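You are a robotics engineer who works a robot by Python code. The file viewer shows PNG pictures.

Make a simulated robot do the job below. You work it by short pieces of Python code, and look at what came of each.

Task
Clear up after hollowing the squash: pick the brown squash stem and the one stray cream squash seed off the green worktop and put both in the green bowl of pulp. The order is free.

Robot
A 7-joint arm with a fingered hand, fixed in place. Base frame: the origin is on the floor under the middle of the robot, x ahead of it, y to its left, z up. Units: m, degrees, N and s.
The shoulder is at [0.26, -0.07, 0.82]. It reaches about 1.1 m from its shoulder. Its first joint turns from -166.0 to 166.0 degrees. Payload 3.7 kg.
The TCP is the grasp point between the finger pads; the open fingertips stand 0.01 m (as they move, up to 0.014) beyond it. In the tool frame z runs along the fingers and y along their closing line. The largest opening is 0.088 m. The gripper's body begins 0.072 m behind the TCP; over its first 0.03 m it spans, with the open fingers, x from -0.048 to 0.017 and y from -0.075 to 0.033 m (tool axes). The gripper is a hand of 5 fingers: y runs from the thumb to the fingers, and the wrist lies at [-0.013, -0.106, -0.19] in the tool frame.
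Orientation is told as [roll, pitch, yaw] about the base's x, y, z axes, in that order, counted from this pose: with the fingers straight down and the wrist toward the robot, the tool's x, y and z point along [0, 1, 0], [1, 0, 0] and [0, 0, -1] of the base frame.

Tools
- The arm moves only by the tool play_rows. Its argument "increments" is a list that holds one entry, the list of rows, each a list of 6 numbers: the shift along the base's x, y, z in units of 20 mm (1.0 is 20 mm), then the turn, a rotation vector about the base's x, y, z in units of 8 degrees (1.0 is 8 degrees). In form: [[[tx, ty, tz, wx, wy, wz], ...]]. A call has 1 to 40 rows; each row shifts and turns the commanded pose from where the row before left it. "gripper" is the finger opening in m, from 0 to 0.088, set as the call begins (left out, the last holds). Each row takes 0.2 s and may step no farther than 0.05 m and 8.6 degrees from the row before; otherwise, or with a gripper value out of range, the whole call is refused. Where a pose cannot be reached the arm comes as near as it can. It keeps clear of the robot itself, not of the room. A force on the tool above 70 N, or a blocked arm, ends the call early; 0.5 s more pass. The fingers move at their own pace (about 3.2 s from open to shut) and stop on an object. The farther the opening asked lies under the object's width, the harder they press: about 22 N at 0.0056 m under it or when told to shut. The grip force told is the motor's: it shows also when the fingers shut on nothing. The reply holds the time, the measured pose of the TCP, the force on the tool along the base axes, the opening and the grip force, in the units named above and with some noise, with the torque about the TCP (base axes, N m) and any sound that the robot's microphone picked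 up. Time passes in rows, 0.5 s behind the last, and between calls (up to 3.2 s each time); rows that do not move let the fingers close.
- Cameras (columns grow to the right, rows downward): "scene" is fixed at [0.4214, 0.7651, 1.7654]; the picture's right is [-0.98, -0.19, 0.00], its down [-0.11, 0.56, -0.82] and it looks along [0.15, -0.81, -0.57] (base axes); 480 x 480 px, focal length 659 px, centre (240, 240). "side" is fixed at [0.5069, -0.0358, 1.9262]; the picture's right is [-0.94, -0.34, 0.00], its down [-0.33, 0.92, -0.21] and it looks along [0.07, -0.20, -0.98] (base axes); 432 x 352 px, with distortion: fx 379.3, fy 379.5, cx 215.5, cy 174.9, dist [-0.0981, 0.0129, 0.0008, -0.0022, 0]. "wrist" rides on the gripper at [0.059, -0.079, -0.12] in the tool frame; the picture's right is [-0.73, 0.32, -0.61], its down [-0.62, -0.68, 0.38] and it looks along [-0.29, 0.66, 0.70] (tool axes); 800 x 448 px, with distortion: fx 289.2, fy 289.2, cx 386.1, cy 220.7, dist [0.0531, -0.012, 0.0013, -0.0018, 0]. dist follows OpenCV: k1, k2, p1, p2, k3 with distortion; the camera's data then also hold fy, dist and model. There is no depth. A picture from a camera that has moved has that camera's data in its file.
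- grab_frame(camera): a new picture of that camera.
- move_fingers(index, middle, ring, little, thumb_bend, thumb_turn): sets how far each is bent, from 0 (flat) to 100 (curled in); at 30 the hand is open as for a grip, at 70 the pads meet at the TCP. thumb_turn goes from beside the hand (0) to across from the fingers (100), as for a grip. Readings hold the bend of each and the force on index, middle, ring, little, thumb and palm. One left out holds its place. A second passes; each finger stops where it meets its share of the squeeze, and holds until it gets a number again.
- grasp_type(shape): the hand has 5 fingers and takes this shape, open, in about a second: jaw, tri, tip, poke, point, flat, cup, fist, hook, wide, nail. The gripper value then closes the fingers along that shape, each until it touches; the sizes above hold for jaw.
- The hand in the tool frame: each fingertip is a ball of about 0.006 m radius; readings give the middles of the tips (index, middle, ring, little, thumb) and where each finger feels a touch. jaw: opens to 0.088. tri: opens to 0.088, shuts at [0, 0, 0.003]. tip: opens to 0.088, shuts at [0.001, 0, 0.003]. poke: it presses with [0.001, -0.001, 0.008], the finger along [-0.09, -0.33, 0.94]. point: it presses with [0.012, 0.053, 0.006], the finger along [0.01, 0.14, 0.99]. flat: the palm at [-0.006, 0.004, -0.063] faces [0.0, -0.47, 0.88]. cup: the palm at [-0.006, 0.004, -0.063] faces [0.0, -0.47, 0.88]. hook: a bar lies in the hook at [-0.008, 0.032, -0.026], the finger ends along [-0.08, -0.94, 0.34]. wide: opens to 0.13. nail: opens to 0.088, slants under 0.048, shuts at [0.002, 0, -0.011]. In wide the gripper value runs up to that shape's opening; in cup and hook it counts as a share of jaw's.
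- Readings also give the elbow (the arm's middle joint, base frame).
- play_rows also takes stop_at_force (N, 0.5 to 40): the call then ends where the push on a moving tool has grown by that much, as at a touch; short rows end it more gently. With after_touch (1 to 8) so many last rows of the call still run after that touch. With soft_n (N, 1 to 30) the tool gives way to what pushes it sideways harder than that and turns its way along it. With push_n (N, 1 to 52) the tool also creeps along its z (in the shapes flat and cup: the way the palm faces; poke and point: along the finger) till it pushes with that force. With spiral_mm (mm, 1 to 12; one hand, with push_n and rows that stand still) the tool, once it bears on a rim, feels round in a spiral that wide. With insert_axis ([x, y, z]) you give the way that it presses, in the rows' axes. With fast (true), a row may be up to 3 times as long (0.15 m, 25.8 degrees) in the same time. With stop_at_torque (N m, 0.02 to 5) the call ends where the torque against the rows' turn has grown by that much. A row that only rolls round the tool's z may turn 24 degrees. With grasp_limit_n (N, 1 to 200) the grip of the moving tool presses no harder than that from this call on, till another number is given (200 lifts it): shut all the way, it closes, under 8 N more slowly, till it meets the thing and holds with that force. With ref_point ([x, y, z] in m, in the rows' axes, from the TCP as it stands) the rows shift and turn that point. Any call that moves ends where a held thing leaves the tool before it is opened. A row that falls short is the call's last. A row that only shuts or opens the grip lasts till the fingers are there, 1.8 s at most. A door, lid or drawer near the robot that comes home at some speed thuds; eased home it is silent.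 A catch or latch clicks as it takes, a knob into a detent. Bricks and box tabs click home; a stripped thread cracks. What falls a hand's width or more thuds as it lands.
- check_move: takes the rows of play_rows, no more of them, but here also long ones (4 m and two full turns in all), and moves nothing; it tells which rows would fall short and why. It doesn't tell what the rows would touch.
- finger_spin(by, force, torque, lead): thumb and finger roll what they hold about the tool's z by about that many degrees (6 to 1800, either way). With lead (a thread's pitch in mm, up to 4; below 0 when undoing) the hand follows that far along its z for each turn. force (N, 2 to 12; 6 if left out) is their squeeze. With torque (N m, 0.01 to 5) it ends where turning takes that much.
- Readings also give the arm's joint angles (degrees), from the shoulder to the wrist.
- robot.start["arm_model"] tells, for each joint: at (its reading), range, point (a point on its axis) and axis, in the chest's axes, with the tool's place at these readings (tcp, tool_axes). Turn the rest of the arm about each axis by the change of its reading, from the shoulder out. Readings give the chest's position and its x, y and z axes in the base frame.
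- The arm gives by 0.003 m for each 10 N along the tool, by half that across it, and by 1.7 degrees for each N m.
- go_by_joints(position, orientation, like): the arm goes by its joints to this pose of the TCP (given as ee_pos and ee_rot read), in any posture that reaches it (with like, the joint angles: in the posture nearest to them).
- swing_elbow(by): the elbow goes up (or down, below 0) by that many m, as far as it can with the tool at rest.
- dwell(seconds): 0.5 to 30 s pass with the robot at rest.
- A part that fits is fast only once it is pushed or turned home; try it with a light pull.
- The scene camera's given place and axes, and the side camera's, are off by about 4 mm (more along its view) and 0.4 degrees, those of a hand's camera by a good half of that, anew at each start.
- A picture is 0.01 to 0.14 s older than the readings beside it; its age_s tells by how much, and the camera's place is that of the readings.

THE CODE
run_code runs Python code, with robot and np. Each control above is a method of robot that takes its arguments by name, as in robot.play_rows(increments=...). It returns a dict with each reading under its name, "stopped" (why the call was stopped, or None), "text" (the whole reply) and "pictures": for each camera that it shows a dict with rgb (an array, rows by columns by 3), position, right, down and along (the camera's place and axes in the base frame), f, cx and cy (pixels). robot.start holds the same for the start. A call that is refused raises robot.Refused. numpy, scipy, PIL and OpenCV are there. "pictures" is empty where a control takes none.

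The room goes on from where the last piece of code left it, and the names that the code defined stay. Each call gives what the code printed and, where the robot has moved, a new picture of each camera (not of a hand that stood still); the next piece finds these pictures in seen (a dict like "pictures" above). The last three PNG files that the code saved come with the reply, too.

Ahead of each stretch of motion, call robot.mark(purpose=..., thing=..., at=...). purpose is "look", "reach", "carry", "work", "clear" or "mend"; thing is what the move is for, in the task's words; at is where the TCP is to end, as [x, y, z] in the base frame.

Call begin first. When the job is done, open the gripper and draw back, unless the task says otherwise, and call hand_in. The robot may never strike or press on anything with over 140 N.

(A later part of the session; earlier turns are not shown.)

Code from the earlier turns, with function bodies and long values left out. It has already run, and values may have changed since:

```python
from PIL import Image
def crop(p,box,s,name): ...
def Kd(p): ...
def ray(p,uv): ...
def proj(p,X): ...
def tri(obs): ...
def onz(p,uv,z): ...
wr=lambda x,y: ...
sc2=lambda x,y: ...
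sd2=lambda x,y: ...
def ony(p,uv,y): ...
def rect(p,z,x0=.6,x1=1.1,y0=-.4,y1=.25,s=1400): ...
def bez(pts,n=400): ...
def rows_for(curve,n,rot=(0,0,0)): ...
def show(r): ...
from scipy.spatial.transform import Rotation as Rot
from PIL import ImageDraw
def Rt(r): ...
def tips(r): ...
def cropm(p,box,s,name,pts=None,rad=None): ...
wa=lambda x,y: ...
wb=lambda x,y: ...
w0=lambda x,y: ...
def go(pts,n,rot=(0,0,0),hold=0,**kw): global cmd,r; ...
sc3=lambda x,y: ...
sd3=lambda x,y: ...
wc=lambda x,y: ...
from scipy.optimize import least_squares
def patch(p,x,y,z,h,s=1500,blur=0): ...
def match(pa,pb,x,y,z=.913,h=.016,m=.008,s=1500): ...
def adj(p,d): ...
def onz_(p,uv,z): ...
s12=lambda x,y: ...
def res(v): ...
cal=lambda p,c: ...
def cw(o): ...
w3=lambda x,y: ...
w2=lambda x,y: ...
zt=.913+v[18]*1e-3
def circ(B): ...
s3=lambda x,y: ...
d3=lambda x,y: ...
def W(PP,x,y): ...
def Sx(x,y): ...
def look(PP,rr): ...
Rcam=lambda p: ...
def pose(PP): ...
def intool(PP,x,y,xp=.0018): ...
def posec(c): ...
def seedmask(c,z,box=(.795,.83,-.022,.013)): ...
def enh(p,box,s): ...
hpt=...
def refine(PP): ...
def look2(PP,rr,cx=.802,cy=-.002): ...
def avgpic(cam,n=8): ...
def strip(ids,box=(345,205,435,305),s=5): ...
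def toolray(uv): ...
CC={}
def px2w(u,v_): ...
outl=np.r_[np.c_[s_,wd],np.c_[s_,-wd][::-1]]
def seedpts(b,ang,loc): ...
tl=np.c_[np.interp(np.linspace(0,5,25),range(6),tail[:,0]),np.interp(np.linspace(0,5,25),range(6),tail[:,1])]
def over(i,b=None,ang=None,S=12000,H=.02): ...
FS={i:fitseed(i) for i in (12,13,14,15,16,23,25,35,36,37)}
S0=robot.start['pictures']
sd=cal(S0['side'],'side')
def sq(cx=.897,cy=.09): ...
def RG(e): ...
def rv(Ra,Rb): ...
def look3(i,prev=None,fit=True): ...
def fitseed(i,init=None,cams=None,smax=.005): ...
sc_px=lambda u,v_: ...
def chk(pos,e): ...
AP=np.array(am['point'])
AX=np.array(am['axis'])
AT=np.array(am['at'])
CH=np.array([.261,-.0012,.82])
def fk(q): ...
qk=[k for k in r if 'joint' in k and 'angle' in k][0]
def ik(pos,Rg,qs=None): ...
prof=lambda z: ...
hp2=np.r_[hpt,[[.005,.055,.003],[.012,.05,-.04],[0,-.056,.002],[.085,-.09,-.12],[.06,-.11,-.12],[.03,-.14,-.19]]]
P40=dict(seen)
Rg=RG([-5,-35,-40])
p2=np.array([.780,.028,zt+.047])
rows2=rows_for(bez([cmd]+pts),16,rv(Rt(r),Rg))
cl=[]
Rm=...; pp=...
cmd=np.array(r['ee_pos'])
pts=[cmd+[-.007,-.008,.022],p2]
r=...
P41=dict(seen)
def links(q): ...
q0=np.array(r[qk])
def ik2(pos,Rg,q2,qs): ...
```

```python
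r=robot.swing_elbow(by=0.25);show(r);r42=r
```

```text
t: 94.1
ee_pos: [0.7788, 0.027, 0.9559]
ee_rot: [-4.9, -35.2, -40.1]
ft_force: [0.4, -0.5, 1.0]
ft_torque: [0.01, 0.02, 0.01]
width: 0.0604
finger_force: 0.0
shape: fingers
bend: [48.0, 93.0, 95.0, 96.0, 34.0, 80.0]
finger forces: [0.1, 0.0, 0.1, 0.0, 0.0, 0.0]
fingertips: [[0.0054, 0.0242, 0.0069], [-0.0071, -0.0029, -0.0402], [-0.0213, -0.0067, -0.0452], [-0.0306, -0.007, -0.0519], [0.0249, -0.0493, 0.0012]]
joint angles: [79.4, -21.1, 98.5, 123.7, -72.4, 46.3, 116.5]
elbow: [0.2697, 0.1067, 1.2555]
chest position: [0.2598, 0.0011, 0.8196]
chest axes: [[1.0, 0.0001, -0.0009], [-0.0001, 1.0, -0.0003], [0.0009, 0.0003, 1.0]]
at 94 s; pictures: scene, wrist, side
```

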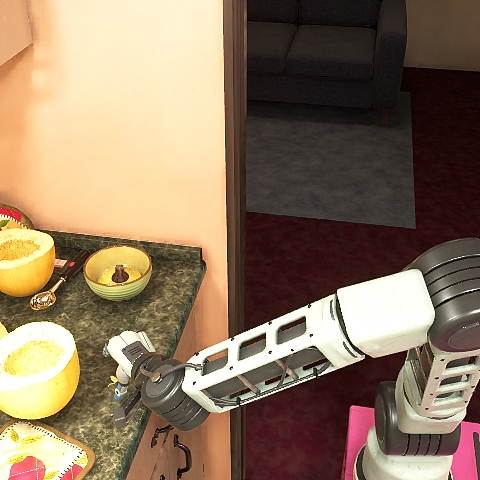

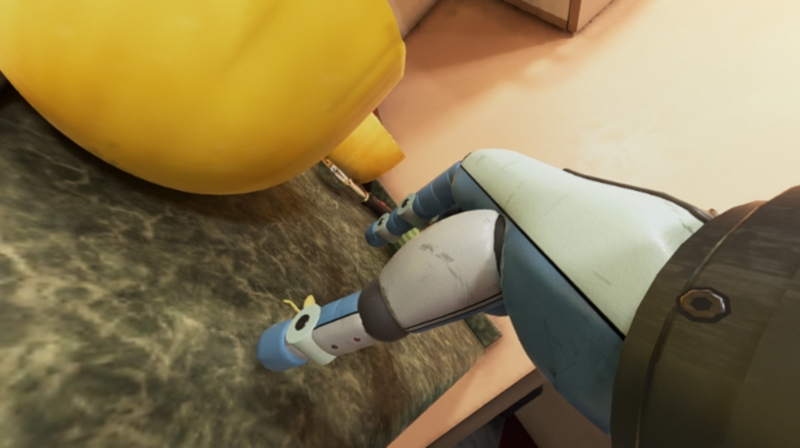

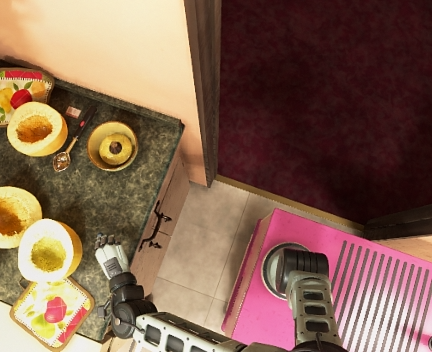

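```python
robot.mark(purpose="reach",thing="cream squash seed",at=[0.7866,0.0193,0.914])
cmd=np.array(r['ee_pos'])
go([np.array([.7866,.0193,cmd[2]-.002])],6,grasp_limit_n=200);r43=r
```

```text
t: 95.8
ee_pos: [0.7874, 0.0199, 0.9541]
ee_rot: [-4.9, -35.0, -40.0]
ft_force: [0.4, 0.3, 0.2]
ft_torque: [0.0, -0.01, -0.02]
width: 0.0902
finger_force: 0.0
shape: fingers
bend: [50.0, 93.0, 95.0, 96.0, 30.0, 27.0]
finger forces: [0.0, 0.0, 0.0, 0.0, 0.1, 0.0]
fingertips: [[0.0061, 0.0216, 0.0068], [-0.0071, -0.0029, -0.0402], [-0.0213, -0.0067, -0.0452], [-0.0306, -0.007, -0.0519], [0.079, -0.0371, -0.0382]]
joint angles: [82.0, -22.1, 99.2, 123.2, -72.7, 44.4, 116.5]
elbow: [0.279, 0.1142, 1.2497]
joints allow a turn about the tool's z of: [170.0, -60.0]
chest position: [0.2599, 0.001, 0.8196]
chest axes: [[1.0, 0.0, -0.0009], [0.0, 1.0, -0.0002], [0.0009, 0.0002, 1.0]]
at 96 s; pictures: scene, wrist, side
```

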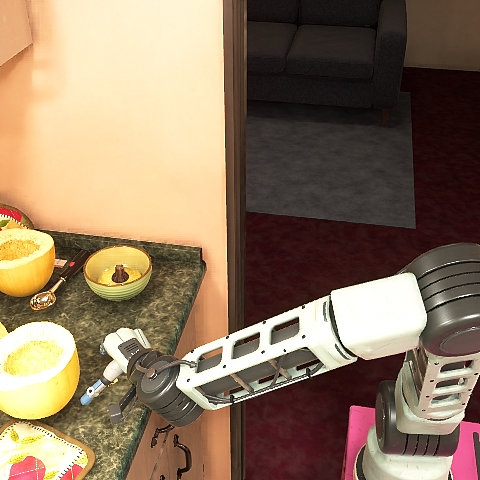

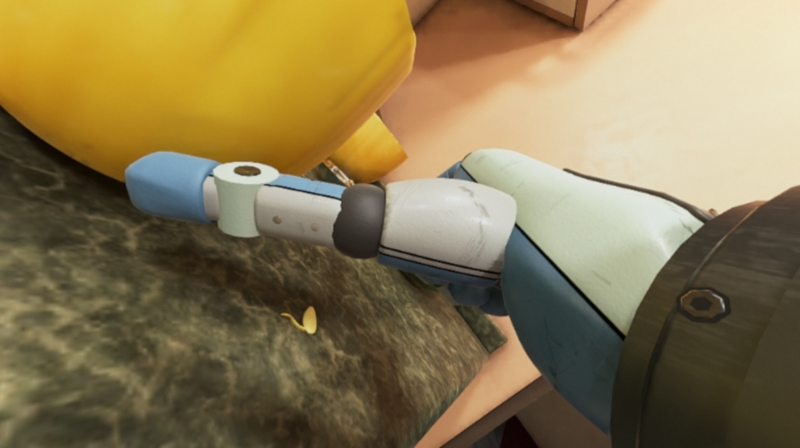

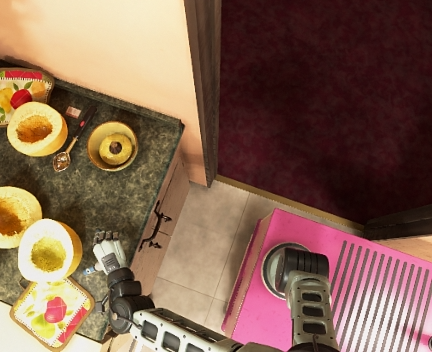

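```python
print(tips(r).round(3))
r=robot.move_fingers(index=67,thumb_turn=5);show(r);r44=r;print(tips(r).round(4))
```

```text
[[0.808 0.01  0.961]
 [0.765 0.034 0.986]
 [0.751 0.027 0.989]
 [0.742 0.024 0.995]
 [0.803 0.114 0.958]]
t: 96.8
ee_pos: [0.7874, 0.0198, 0.9541]
ee_rot: [-4.9, -35.0, -40.0]
ft_force: [-0.1, 0.7, 0.2]
mean force: [0.05, -0.11, -0.3]
ft_torque: [0.0, -0.01, -0.01]
width: 0.1024
finger_force: 0.1
shape: fingers
bend: [52.0, 93.0, 95.0, 96.0, 35.0, 7.0]
finger forces: [0.0, 0.0, 0.0, 0.0, 0.1, 0.0]
fingertips: [[0.0059, 0.0195, 0.0071], [-0.0071, -0.0029, -0.0402], [-0.0213, -0.0067, -0.0452], [-0.0304, -0.0065, -0.052], [0.0897, -0.027, -0.0609]]
joint angles: [82.0, -22.1, 99.2, 123.2, -72.7, 44.4, 116.5]
elbow: [0.279, 0.1142, 1.2497]
chest position: [0.2599, 0.001, 0.8196]
chest axes: [[1.0, 0.0, -0.0009], [0.0, 1.0, -0.0002], [0.0009, 0.0002, 1.0]]
[[0.8064 0.0108 0.9591]
 [0.7654 0.0335 0.9857]
 [0.7514 0.0273 0.9886]
 [0.7428 0.0235 0.9949]
 [0.808  0.126  0.982 ]]
at 97 s; pictures: scene, wrist, side
```

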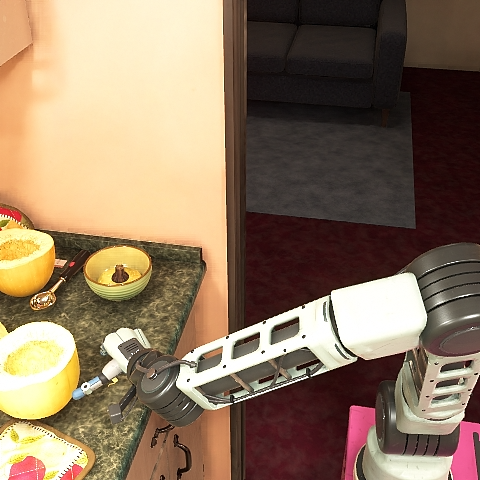

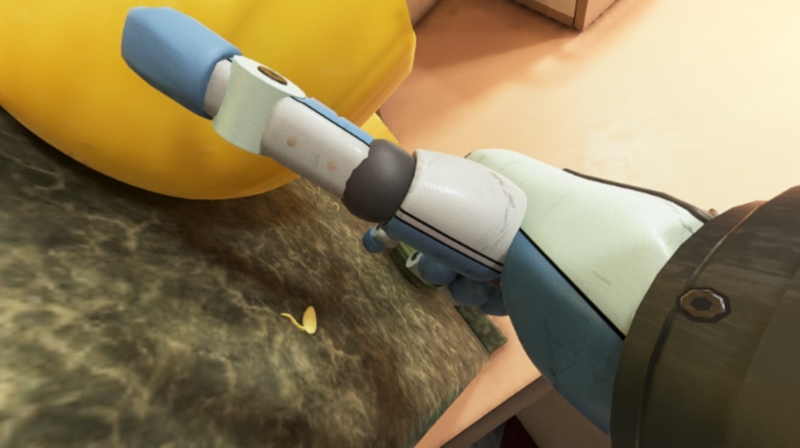

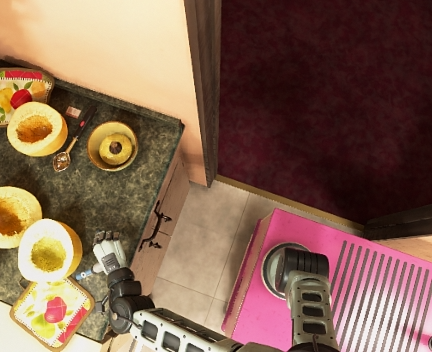

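```python
cmd=np.array([.7866,.0193,.9539])
go([cmd+[-.006,.004,-.03]],7);r45=r;print(tips(r).round(4))
```

```text
t: 98.6
ee_pos: [0.7815, 0.0245, 0.925]
ee_rot: [-4.9, -35.1, -40.2]
ft_force: [0.1, 0.1, 0.0]
ft_torque: [-0.01, -0.03, 0.02]
width: 0.1025
finger_force: 0.1
shape: fingers
bend: [52.0, 93.0, 95.0, 96.0, 35.0, 7.0]
finger forces: [0.1, 0.0, 0.0, 0.0, 0.0, 0.1]
fingertips: [[0.0059, 0.0195, 0.0071], [-0.0071, -0.0029, -0.0402], [-0.0213, -0.0067, -0.0452], [-0.0304, -0.0065, -0.052], [0.0897, -0.027, -0.0609]]
joint angles: [83.7, -25.3, 101.2, 125.8, -73.5, 42.0, 121.3]
elbow: [0.2817, 0.1391, 1.2382]
joints allow a turn about the tool's z of: [170.0, -60.0]
chest position: [0.2599, 0.0011, 0.8196]
chest axes: [[1.0, 0.0, -0.0009], [0.0, 1.0, -0.0003], [0.0009, 0.0003, 1.0]]
[[0.8004 0.0154 0.93  ]
 [0.7595 0.0383 0.9566]
 [0.7455 0.0322 0.9595]
 [0.7369 0.0284 0.9658]
 [0.8024 0.1307 0.9528]]
at 99 s; pictures: scene, wrist, side
```

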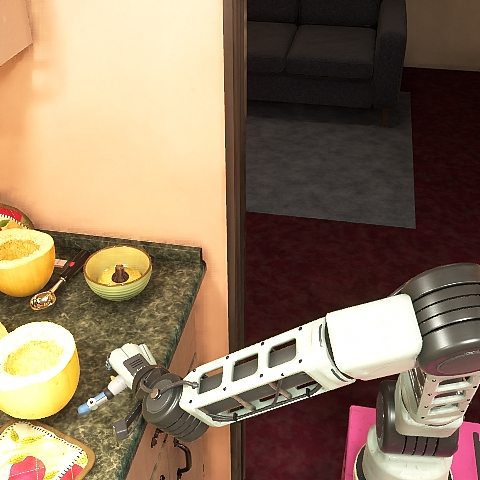

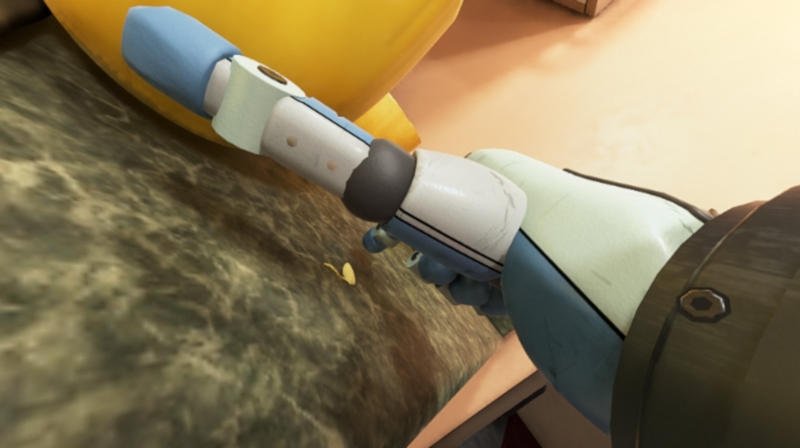

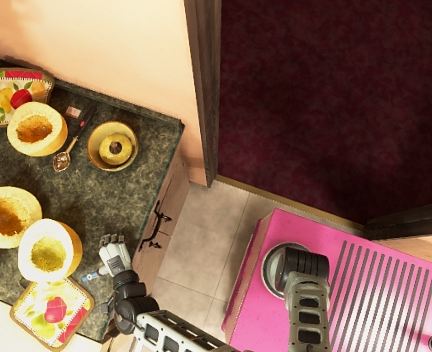

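```python
r=robot.move_fingers(index=70);show(r)
if r['bend'][0]>=66:
    Rg=RG([-5,-39,-40.5]);IT=np.array([.005,.0063,.003])
    tgt=np.array([.7972,.0168,zt+.0112])-Rg@IT
    off=np.array(r['ee_pos'])-cmd;print(off)
    go([tgt-off*.7],6,rot=rv(Rt(r),Rg));r46=r;print(tips(r).round(4))
```

```text
t: 99.9
ee_pos: [0.7815, 0.0245, 0.9254]
ee_rot: [-4.9, -35.1, -40.2]
ft_force: [0.1, 0.6, -1.0]
mean force: [0.07, 0.07, 0.03]
ft_torque: [-0.01, 0.08, 0.01]
width: 0.0987
finger_force: 0.0
shape: fingers
bend: [63.0, 93.0, 95.0, 96.0, 35.0, 7.0]
finger forces: [0.0, 0.0, 0.0, 0.1, 0.0, 0.0]
fingertips: [[0.0045, 0.0106, 0.0046], [-0.0071, -0.0029, -0.0402], [-0.0213, -0.0067, -0.0452], [-0.0304, -0.0065, -0.052], [0.0897, -0.027, -0.0609]]
joint angles: [83.7, -25.2, 101.2, 125.8, -73.5, 42.0, 121.3]
elbow: [0.2747, 0.1383, 1.2408]
chest position: [0.2599, 0.001, 0.8196]
chest axes: [[1.0, 0.0, -0.0009], [0.0, 1.0, -0.0003], [0.0009, 0.0003, 1.0]]
at 100 s; pictures: scene, wrist, side
```

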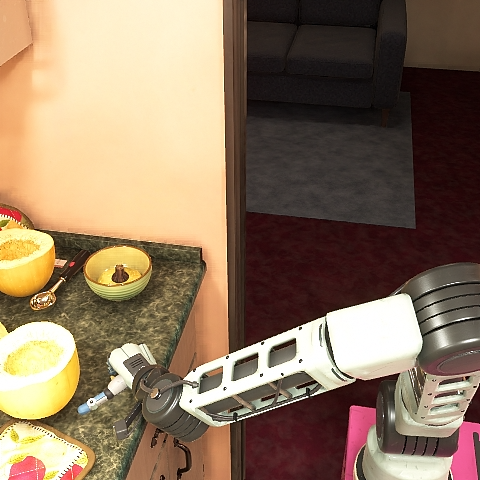

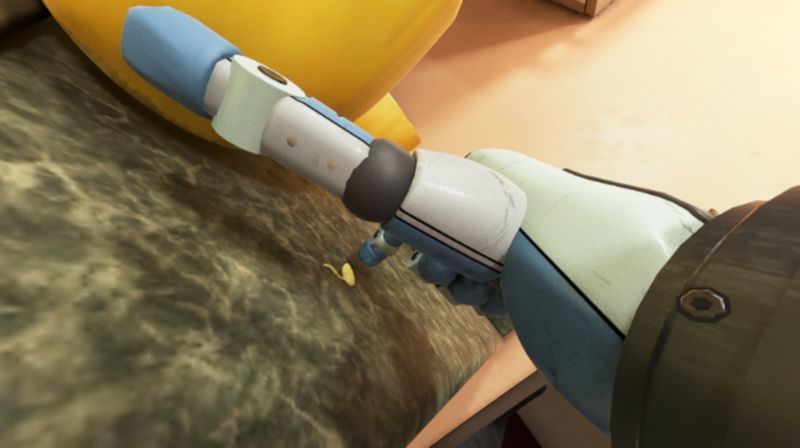

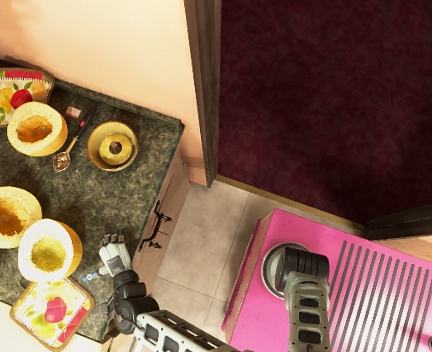

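```python
Rg=RG([-5,-39,-40.5]);IT=np.array([.005,.0063,.003])
tgt=np.array([.7972,.0168,zt+.0112])-Rg@IT
off=np.array(r['ee_pos'])-cmd;print(off)
go([tgt-off*.7],6,rot=rv(Rt(r),Rg));r46=r;print(tips(r).round(4))
```

```text
[0.0009 0.0012 0.0015]
t: 101.3
ee_pos: [0.7886, 0.0174, 0.9194]
ee_rot: [-5.2, -38.7, -40.3]
ft_force: [-0.2, 0.3, 0.5]
ft_torque: [0.01, -0.02, -0.04]
width: 0.0963
finger_force: 0.0
shape: fingers
bend: [69.0, 93.0, 95.0, 96.0, 35.0, 7.0]
finger forces: [0.0, 0.0, 0.0, 0.1, 0.1, 0.0]
fingertips: [[0.0053, 0.0059, 0.0041], [-0.0071, -0.0029, -0.0402], [-0.0213, -0.0067, -0.0452], [-0.0304, -0.0065, -0.052], [0.0897, -0.027, -0.0609]]
joint angles: [86.0, -29.2, 101.7, 126.5, -77.3, 40.7, 126.9]
elbow: [0.2881, 0.1682, 1.2259]
joints allow a turn about the tool's z of: [180.0, -360.0]
chest position: [0.2599, 0.0011, 0.8196]
chest axes: [[1.0, 0.0, -0.0009], [0.0, 1.0, -0.0004], [0.0009, 0.0004, 1.0]]
[[0.7975 0.0163 0.9195]
 [0.7653 0.0327 0.9493]
 [0.7512 0.0267 0.9518]
 [0.7422 0.0232 0.9579]
 [0.8088 0.1246 0.9435]]
at 101 s; pictures: scene, wrist, side
```

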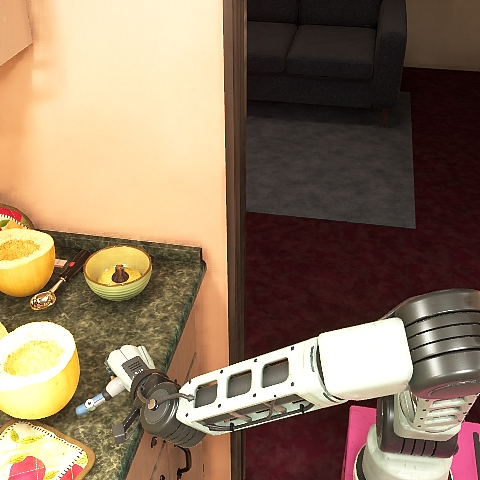

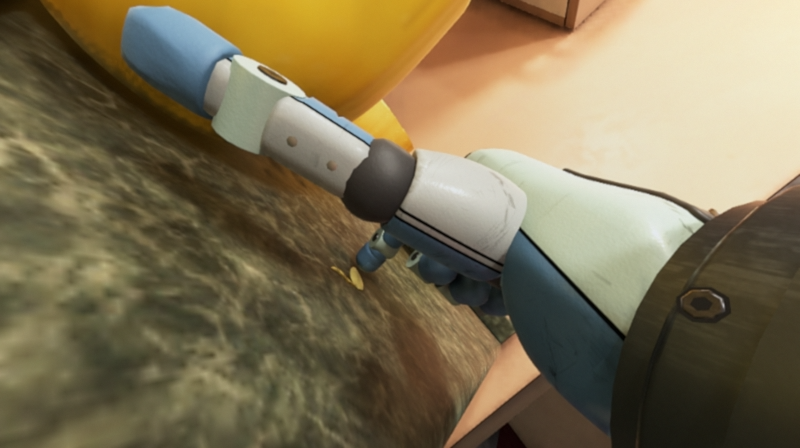

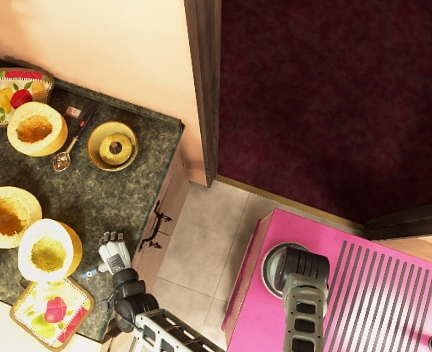

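```python
P46=dict(seen);c,k,e=refine(P46);CC[46]=c;p,R=posec(c);print(k,e,(p-r['ee_pos'])*1000)
FS[46]=fitseed(46,FS[40],smax=.014);print(FS[46])
def drawview(c,box,s,seed=None,balls=(),extra=None):
    im=Image.fromarray(enh(c,box,s));d=ImageDraw.Draw(im)
    f=lambda X:[((u+.5-box[0])*s,(v_+.5-box[1])*s) for u,v_ in proj(c,X)]
    if seed is not None:
        for loc in (outl,tl):
            X=seedpts(np.array(seed[0]),np.radians(seed[1]),loc);d.line(f(np.c_[X,np.full(len(X),zt+.001)]),fill='magenta')
    for B in balls:
        w=B-c['position'];w/=np.linalg.norm(w);e1=np.cross(w,[0,0,1]);e1/=np.linalg.norm(e1);e2=np.cross(w,e1);th=np.linspace(0,2*np.pi,50)
        d.line(f(B+.0061*(np.outer(np.cos(th),e1)+np.outer(np.sin(th),e2))),fill='cyan');d.line(f(np.array([B,[B[0],B[1],zt+.001]])),fill='red')
    for X in (extra or []): d.line(f(np.array(X)),fill='lime')
    return np.asarray(im)
B=np.array(r['fingertips'][0])@R.T+p;print(B)
Image.fromarray(np.hstack([enh(c,(335,225,400,295),12),drawview(c,(335,225,400,295),12,FS[40],[B])])).save('a.png')
Image.fromarray(np.hstack([drawview(cal(P46['scene'],'scene'),(85,350,145,410),12,FS[40],[B]),drawview(cal(P46['side'],'side'),(80,210,140,270),12,FS[40],[B])])).save('b.png')
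```

```text
210 0.15075599528890393 [-0.3143268   0.4086052  -0.54149389]
(array([0.78461435, 0.02747057]), np.float64(-36.33074582231332))
[0.79714733 0.01671607 0.91899716]
at 101 s; pictures: a.png, b.png
```

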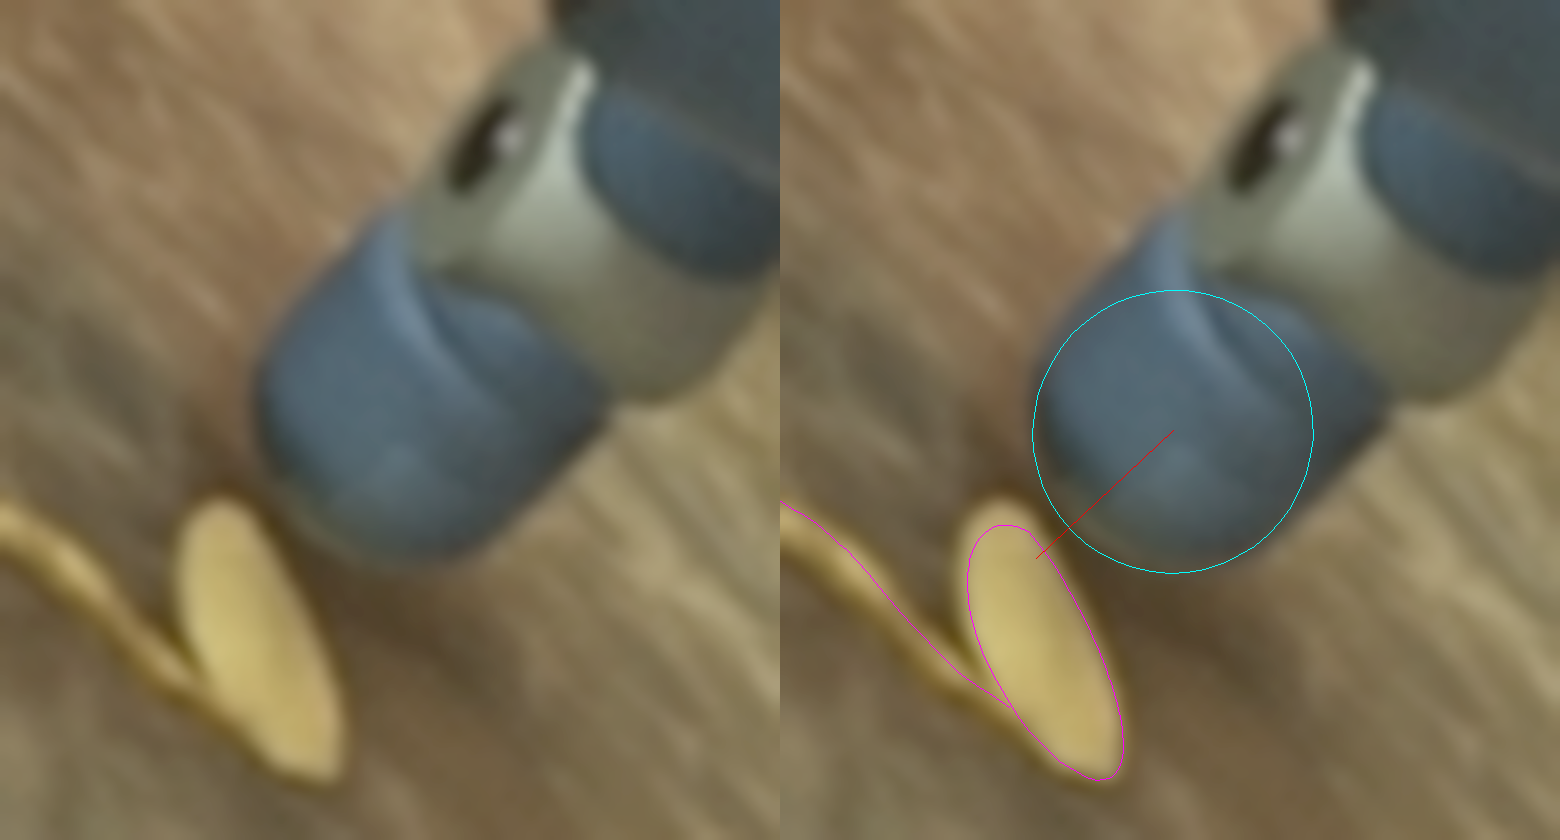

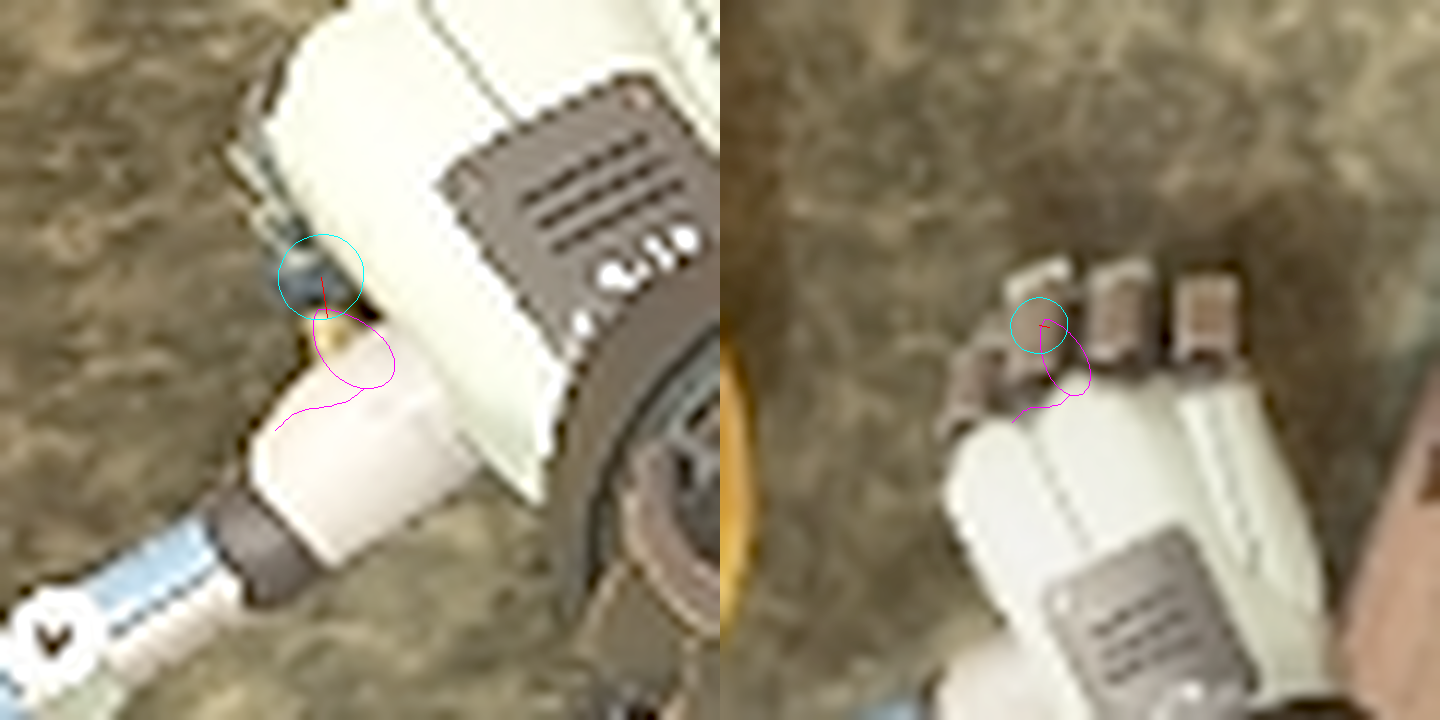

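```python
CC[41]=refine(P41)[0]
print(fitseed(41,FS[40],smax=.02),fitseed(46,FS[40],smax=.02))
FS[46]=fitseed(46,FS[40],[CC[41],CC[46]],smax=.02);print(FS[46])
b,a=FS[46];a=np.radians(a);ea=np.array([np.cos(a),np.sin(a)]);en=np.array([-ea[1],ea[0]])
print('ball in seed frame',(B[:2]-b)@ea*1000,(B[:2]-b)@en*1000)
Image.fromarray(np.hstack([drawview(CC[41],(270,275,335,345),12,FS[46]),drawview(CC[46],(335,225,400,295),12,FS[46],[B])])).save('a.png')
```

```text
(array([0.78475383, 0.02800693]), np.float64(-36.21413145136334)) (array([0.7846517 , 0.02740849]), np.float64(-36.13197823129933))
(array([0.78469593, 0.02780712]), np.float64(-35.956700993740675))
ball in seed frame 16.59130182928499 -1.6666302868234173
at 101 s; pictures: a.png
```

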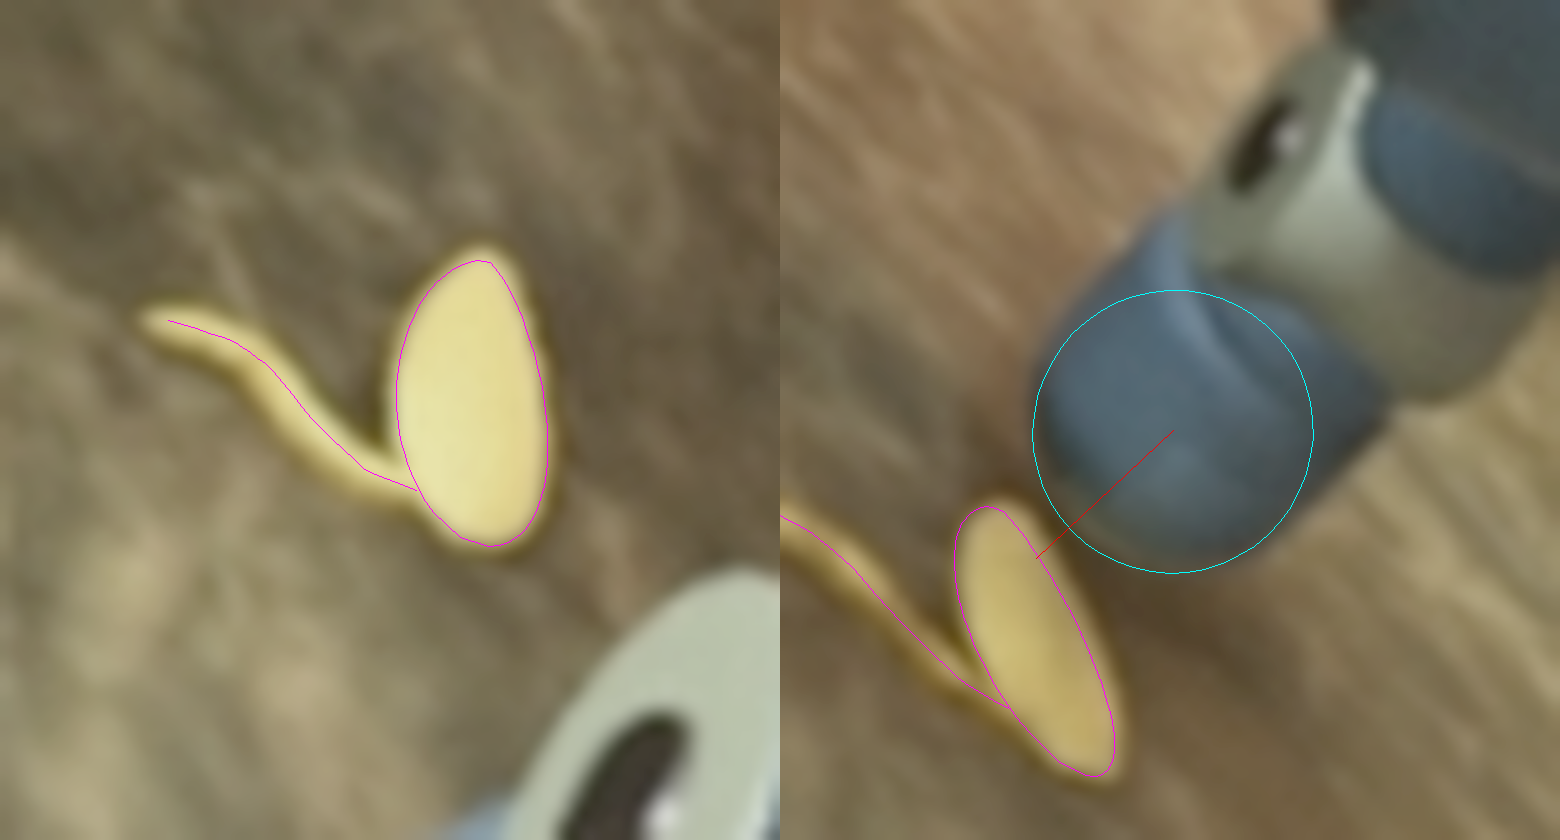

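```python
Rn=RG([-5,-39,-36]);IT=np.array([.0053,.006,.0037])
dl=np.r_[en*.0013-ea*.0002,-.0006]+Rg@IT-Rn@IT
go([cmd+dl],2,rot=rv(Rg,Rn));Rg=Rn
print(tips(r)[0].round(4))
r=robot.play_rows(increments=[[[0]*6]*3],push_n=2,insert_axis=[0,0,-1]);show(r);r47=r
```

```text
t: 102.0
ee_pos: [0.7878, 0.0182, 0.9186]
ee_rot: [-5.3, -38.8, -35.8]
ft_force: [0.0, -0.8, -0.4]
ft_torque: [-0.01, 0.04, -0.02]
width: 0.0963
finger_force: 0.1
shape: fingers
bend: [69.0, 93.0, 95.0, 96.0, 35.0, 7.0]
finger forces: [0.0, 0.0, 0.0, 0.0, 0.1, 0.1]
fingertips: [[0.0053, 0.0059, 0.0041], [-0.0071, -0.0029, -0.0402], [-0.0213, -0.0067, -0.0452], [-0.0304, -0.0065, -0.052], [0.0897, -0.027, -0.0609]]
joint angles: [84.3, -28.6, 99.5, 128.5, -83.9, 37.1, 130.9]
elbow: [0.2767, 0.1603, 1.2276]
joints allow a turn about the tool's z of: [180.0, -100.0]
chest position: [0.2599, 0.0011, 0.8196]
chest axes: [[1.0, 0.0, -0.0009], [0.0, 1.0, -0.0003], [0.0009, 0.0003, 1.0]]
[0.7967 0.0178 0.9187]
t: 102.8
ee_pos: [0.7885, 0.0182, 0.9173]
ee_rot: [-5.2, -38.6, -35.9]
ft_force: [0.6, 0.3, -0.6]
mean force: [0.05, 0.17, 0.27]
ft_torque: [-0.02, -0.04, 0.0]
width: 0.0963
finger_force: 0.0
shape: fingers
bend: [69.0, 93.0, 95.0, 96.0, 35.0, 7.0]
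finger forces: [0.1, 0.0, 0.0, 0.1, 0.0, 0.0]
fingertips: [[0.0053, 0.0059, 0.0041], [-0.0071, -0.0029, -0.0402], [-0.0213, -0.0067, -0.0452], [-0.0304, -0.0065, -0.052], [0.0897, -0.027, -0.0609]]
joint angles: [84.4, -28.7, 99.6, 128.6, -83.9, 37.0, 131.1]
elbow: [0.2795, 0.1629, 1.2272]
joints allow a turn about the tool's z of: [180.0, -100.0]
chest position: [0.2599, 0.0011, 0.8196]
chest axes: [[1.0, 0.0, -0.0009], [0.0, 1.0, -0.0003], [0.0009, 0.0003, 1.0]]
at 103 s; pictures: scene, wrist, side
```

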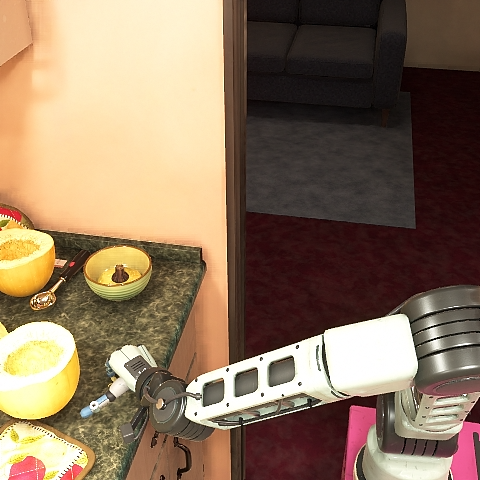

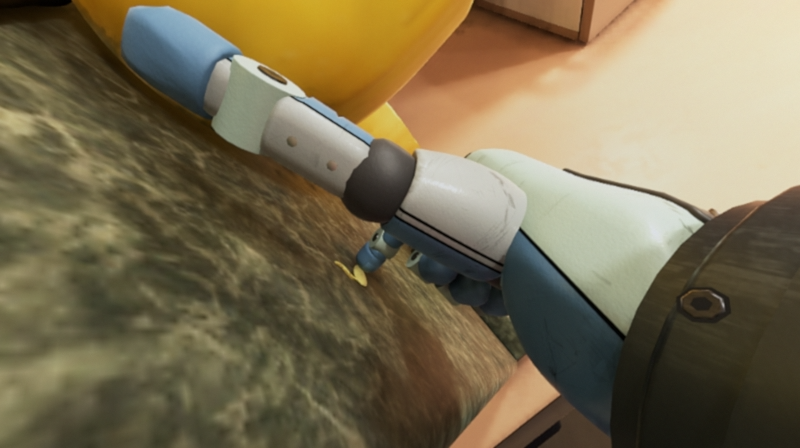

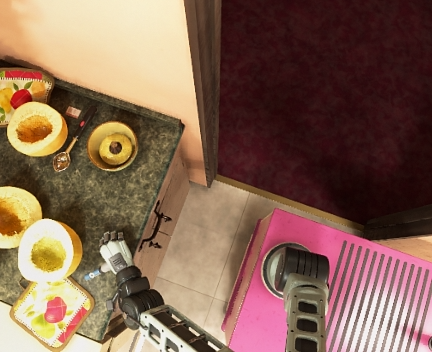

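```python
P47=dict(seen);c,k,e=refine(P47);CC[47]=c;p,R=posec(c);print(k,e,(p-r['ee_pos'])*1000)
B=np.array(r['fingertips'][0])@R.T+p;print(B,'ball in seed frame',(B[:2]-b)@ea*1000,(B[:2]-b)@en*1000,(B[2]-zt)*1000)
if r.get('touch'): print((R@(np.array(r['touch'][0])-r['fingertips'][0])*1000).round(1))
Image.fromarray(np.hstack([enh(c,(335,225,400,295),12),drawview(c,(335,225,400,295),12,FS[46],[B])])).save('a.png')
```

```text
204 0.13959458492723797 [ 0.00464369  0.0060406  -0.61282208]
[0.79742366 0.01779251 0.91680657] ball in seed frame 16.182918328809077 -0.6330399932513142 7.1922684671758
at 103 s; pictures: a.png
```

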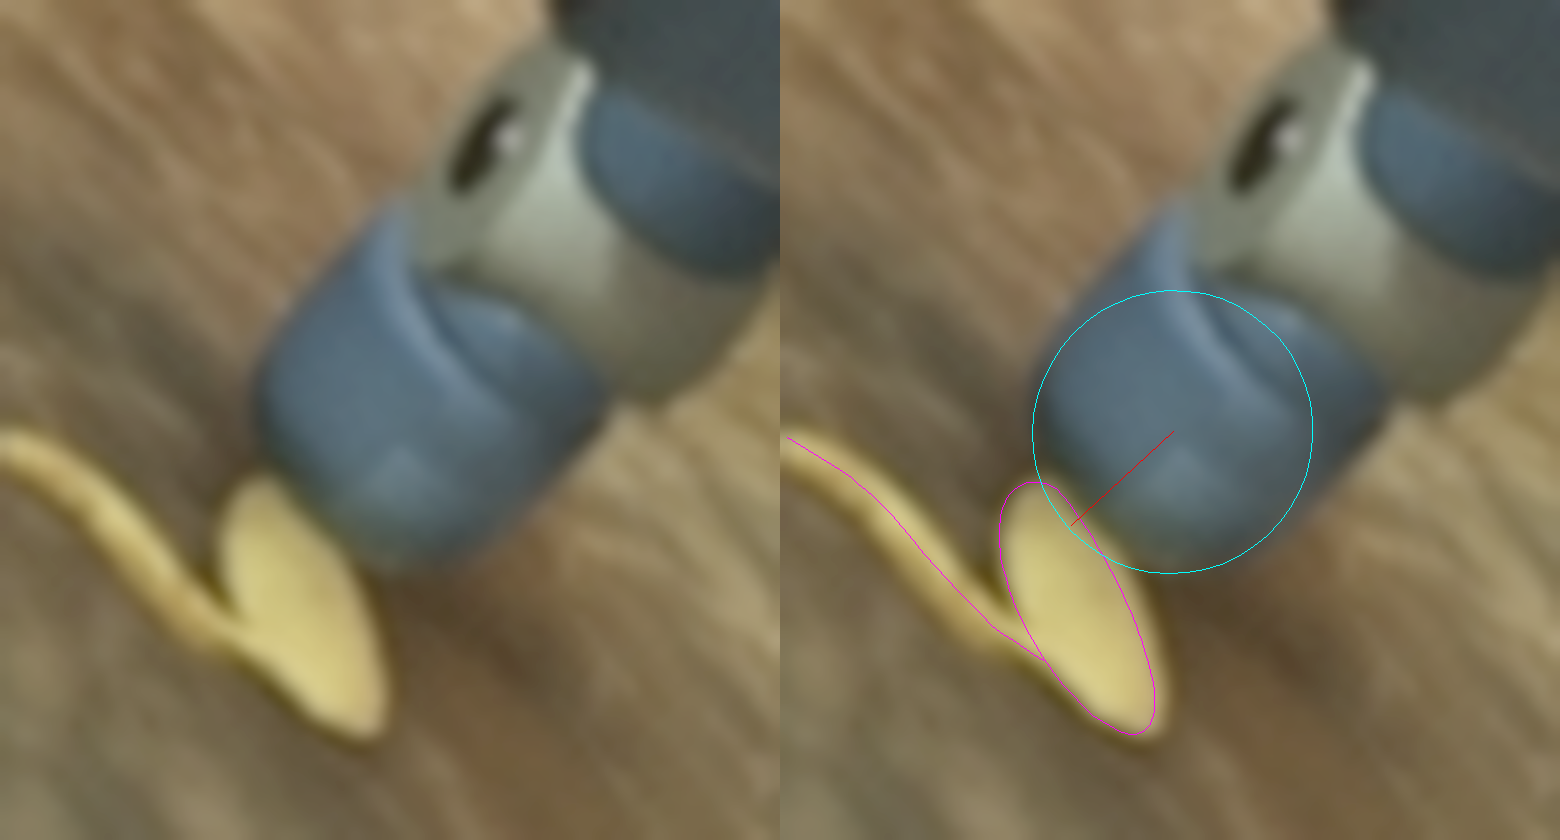

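```python
r=robot.play_rows(increments=[[[0,0,-.035,0,0,0]]*2+[[0]*6]*2],push_n=2,insert_axis=[0,0,-1]);show(r);r48=r
```

```text
t: 104.1
ee_pos: [0.7876, 0.0167, 0.9148]
ee_rot: [-5.2, -38.6, -35.9]
ft_force: [0.0, -1.1, 2.4]
mean force: [0.0, -0.11, 1.23]
ft_torque: [-0.02, -0.04, 0.01]
width: 0.096
finger_force: 1.1
shape: fingers
bend: [70.0, 93.0, 95.0, 96.0, 35.0, 7.0]
finger forces: [2.7, 0.0, 0.0, 0.1, 0.1, 0.0]
fingertips: [[0.0057, 0.0065, 0.0036], [-0.0071, -0.0029, -0.0402], [-0.0213, -0.0067, -0.0452], [-0.0304, -0.0065, -0.052], [0.0897, -0.027, -0.0609]]
touch: [[0.0063, 0.004, 0.0065], -, -, -, -]
joint angles: [84.6, -29.1, 99.8, 128.8, -84.1, 36.8, 131.7]
elbow: [0.2805, 0.1656, 1.2232]
joints allow a turn about the tool's z of: [180.0, -100.0]
chest position: [0.2598, 0.001, 0.8196]
chest axes: [[1.0, 0.0, -0.0009], [0.0, 1.0, -0.0003], [0.0009, 0.0003, 1.0]]
at 104 s; pictures: scene, wrist, side
```

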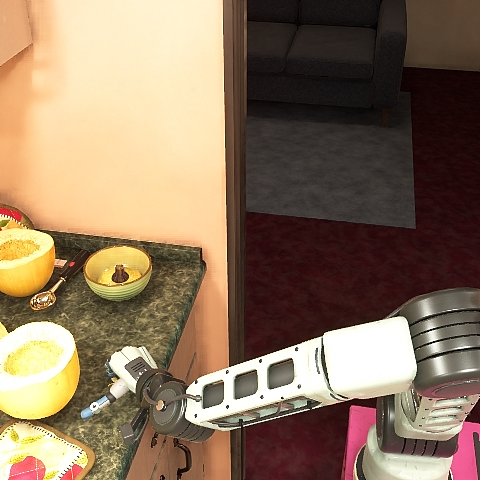

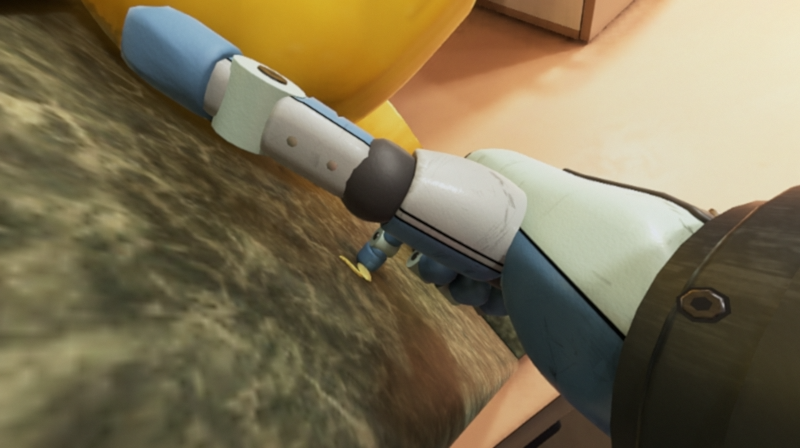

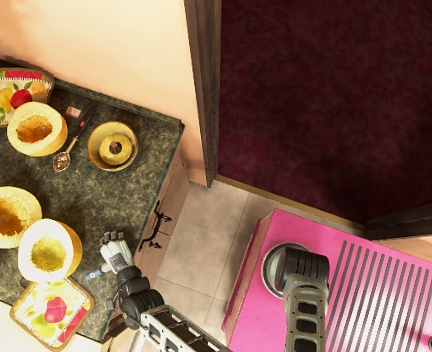

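```python
def look4(i,prev,seed=None,extra=None,box=(330,225,400,300)):
    global B,p,R,c
    PP=globals()['P%d'%i];q=globals()['r%d'%i]
    c,k,e=refine(PP);CC[i]=c;p,R=posec(c);print('pnp',k,round(e,2),((p-q['ee_pos'])*1000).round(1))
    B=np.array(q['fingertips'])[[0,4]]@R.T+p;print('balls',((B-[0,0,zt])*1000).round(1).tolist())
    for kk in (0,4):
        t=q['touch'][kk] if q.get('touch') else None
        if t is not None and not isinstance(t,str): print('touch',kk,(R@(np.array(t)-q['fingertips'][kk])*1000).round(1),((R@t+p-[0,0,zt])*1000).round(1).tolist())
    Image.fromarray(np.hstack([enh(CC[prev],box,9),enh(c,box,9),drawview(c,box,9,seed,list(B),extra)])).save('a.png')
P48=dict(seen);look4(48,47,FS[46]);print('ball in seed frame',(B[0,:2]-b)@ea*1000,(B[0,:2]-b)@en*1000)
```

```text
pnp 190 0.15 [ 0.7  1.3 -0.7]
balls [[797.6, 17.9, 5.4], [800.4, 126.5, 28.5]]
touch 0 [ 0.1  0.3 -3.9] [797.7, 18.2, 1.5]
ball in seed frame 16.294828729250906 -0.46598202846039616
at 104 s; pictures: a.png
```

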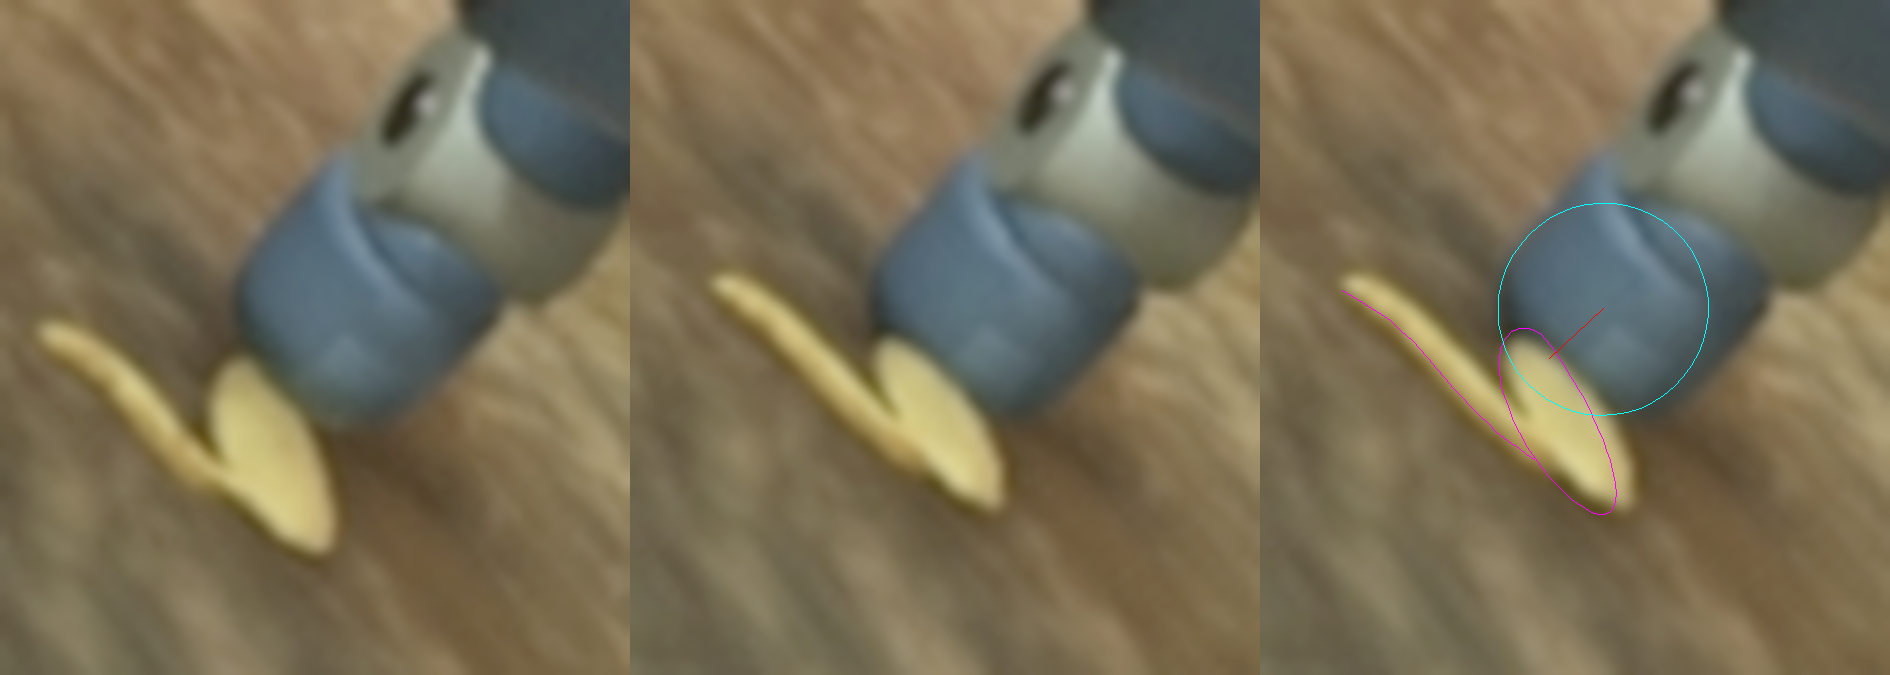

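```python
robot.mark(purpose="work",thing="cream squash seed",at=[0.735,0.046,0.915])
def slide(dxy,dyaw,n,push=2,dz=0,dp=0,hold=0,**kw):
    global r
    yw=np.radians(r['ee_rot'][2]);rot=np.array([-np.sin(yw)*dp,np.cos(yw)*dp,dyaw])
    rows=rows_for(bez([np.zeros(3),np.r_[dxy,dz]]),n,rot)+[[0]*6]*hold
    ref=(Rt(r)@np.array(r['fingertips'][0])).round(4).tolist()
    r=robot.play_rows(increments=[rows],push_n=push,insert_axis=[0,0,-1],ref_point=ref,**kw);show(r);return r
r49=slide([-.018,.011],7,8)
```

```text
t: 106.2
ee_pos: [0.7707, 0.0286, 0.9145]
ee_rot: [-5.2, -39.2, -28.8]
ft_force: [2.5, -0.1, 5.3]
ft_torque: [0.01, -0.08, 0.01]
width: 0.0964
finger_force: 2.0
shape: fingers
bend: [69.0, 93.0, 95.0, 96.0, 35.0, 7.0]
finger forces: [4.7, 0.1, 0.1, 0.1, 0.1, 0.0]
fingertips: [[0.0055, 0.0056, 0.0038], [-0.0071, -0.0029, -0.0402], [-0.0213, -0.0067, -0.0452], [-0.0304, -0.0065, -0.052], [0.0897, -0.027, -0.0609]]
touch: [[0.0077, 0.0049, 0.0084], -, -, -, -]
joint angles: [77.9, -26.5, 95.1, 133.4, -96.0, 35.1, 139.8]
elbow: [0.257, 0.1468, 1.2362]
joints allow a turn about the tool's z of: [190.0, -70.0]
chest position: [0.2598, 0.001, 0.8197]
chest axes: [[1.0, 0.0, -0.0008], [0.0, 1.0, -0.0002], [0.0008, 0.0002, 1.0]]
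at 106 s; pictures: scene, wrist, side
```

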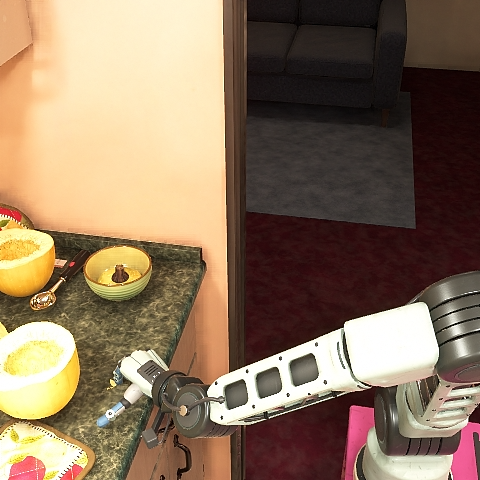

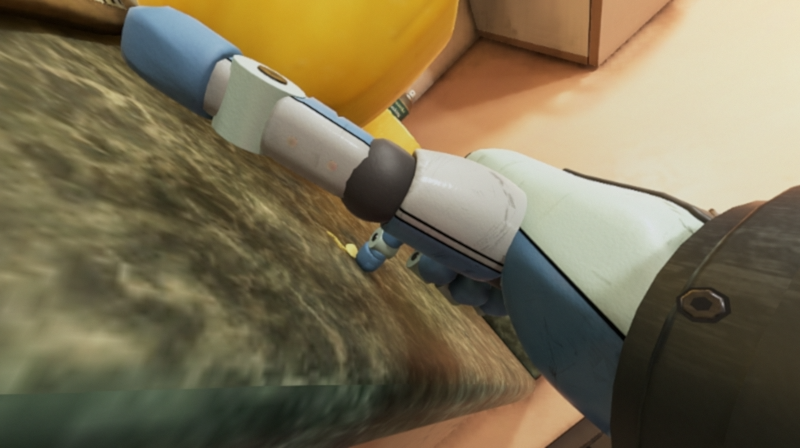

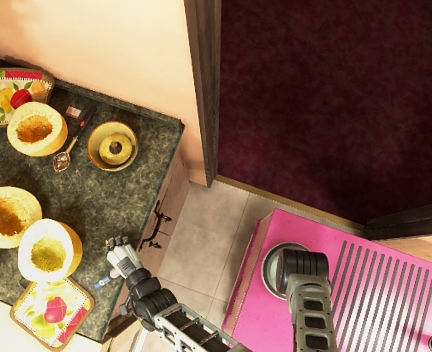

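```python
P49=dict(seen);look4(49,48)
```

```text
pnp 172 0.14 [ 0.4 -0.4 -0.6]
balls [[779.8, 29.3, 4.5], [769.4, 137.3, 28.1]]
touch 0 [ 3.   0.4 -4.1] [782.8, 29.7, 0.3]
at 106 s; pictures: a.png
```

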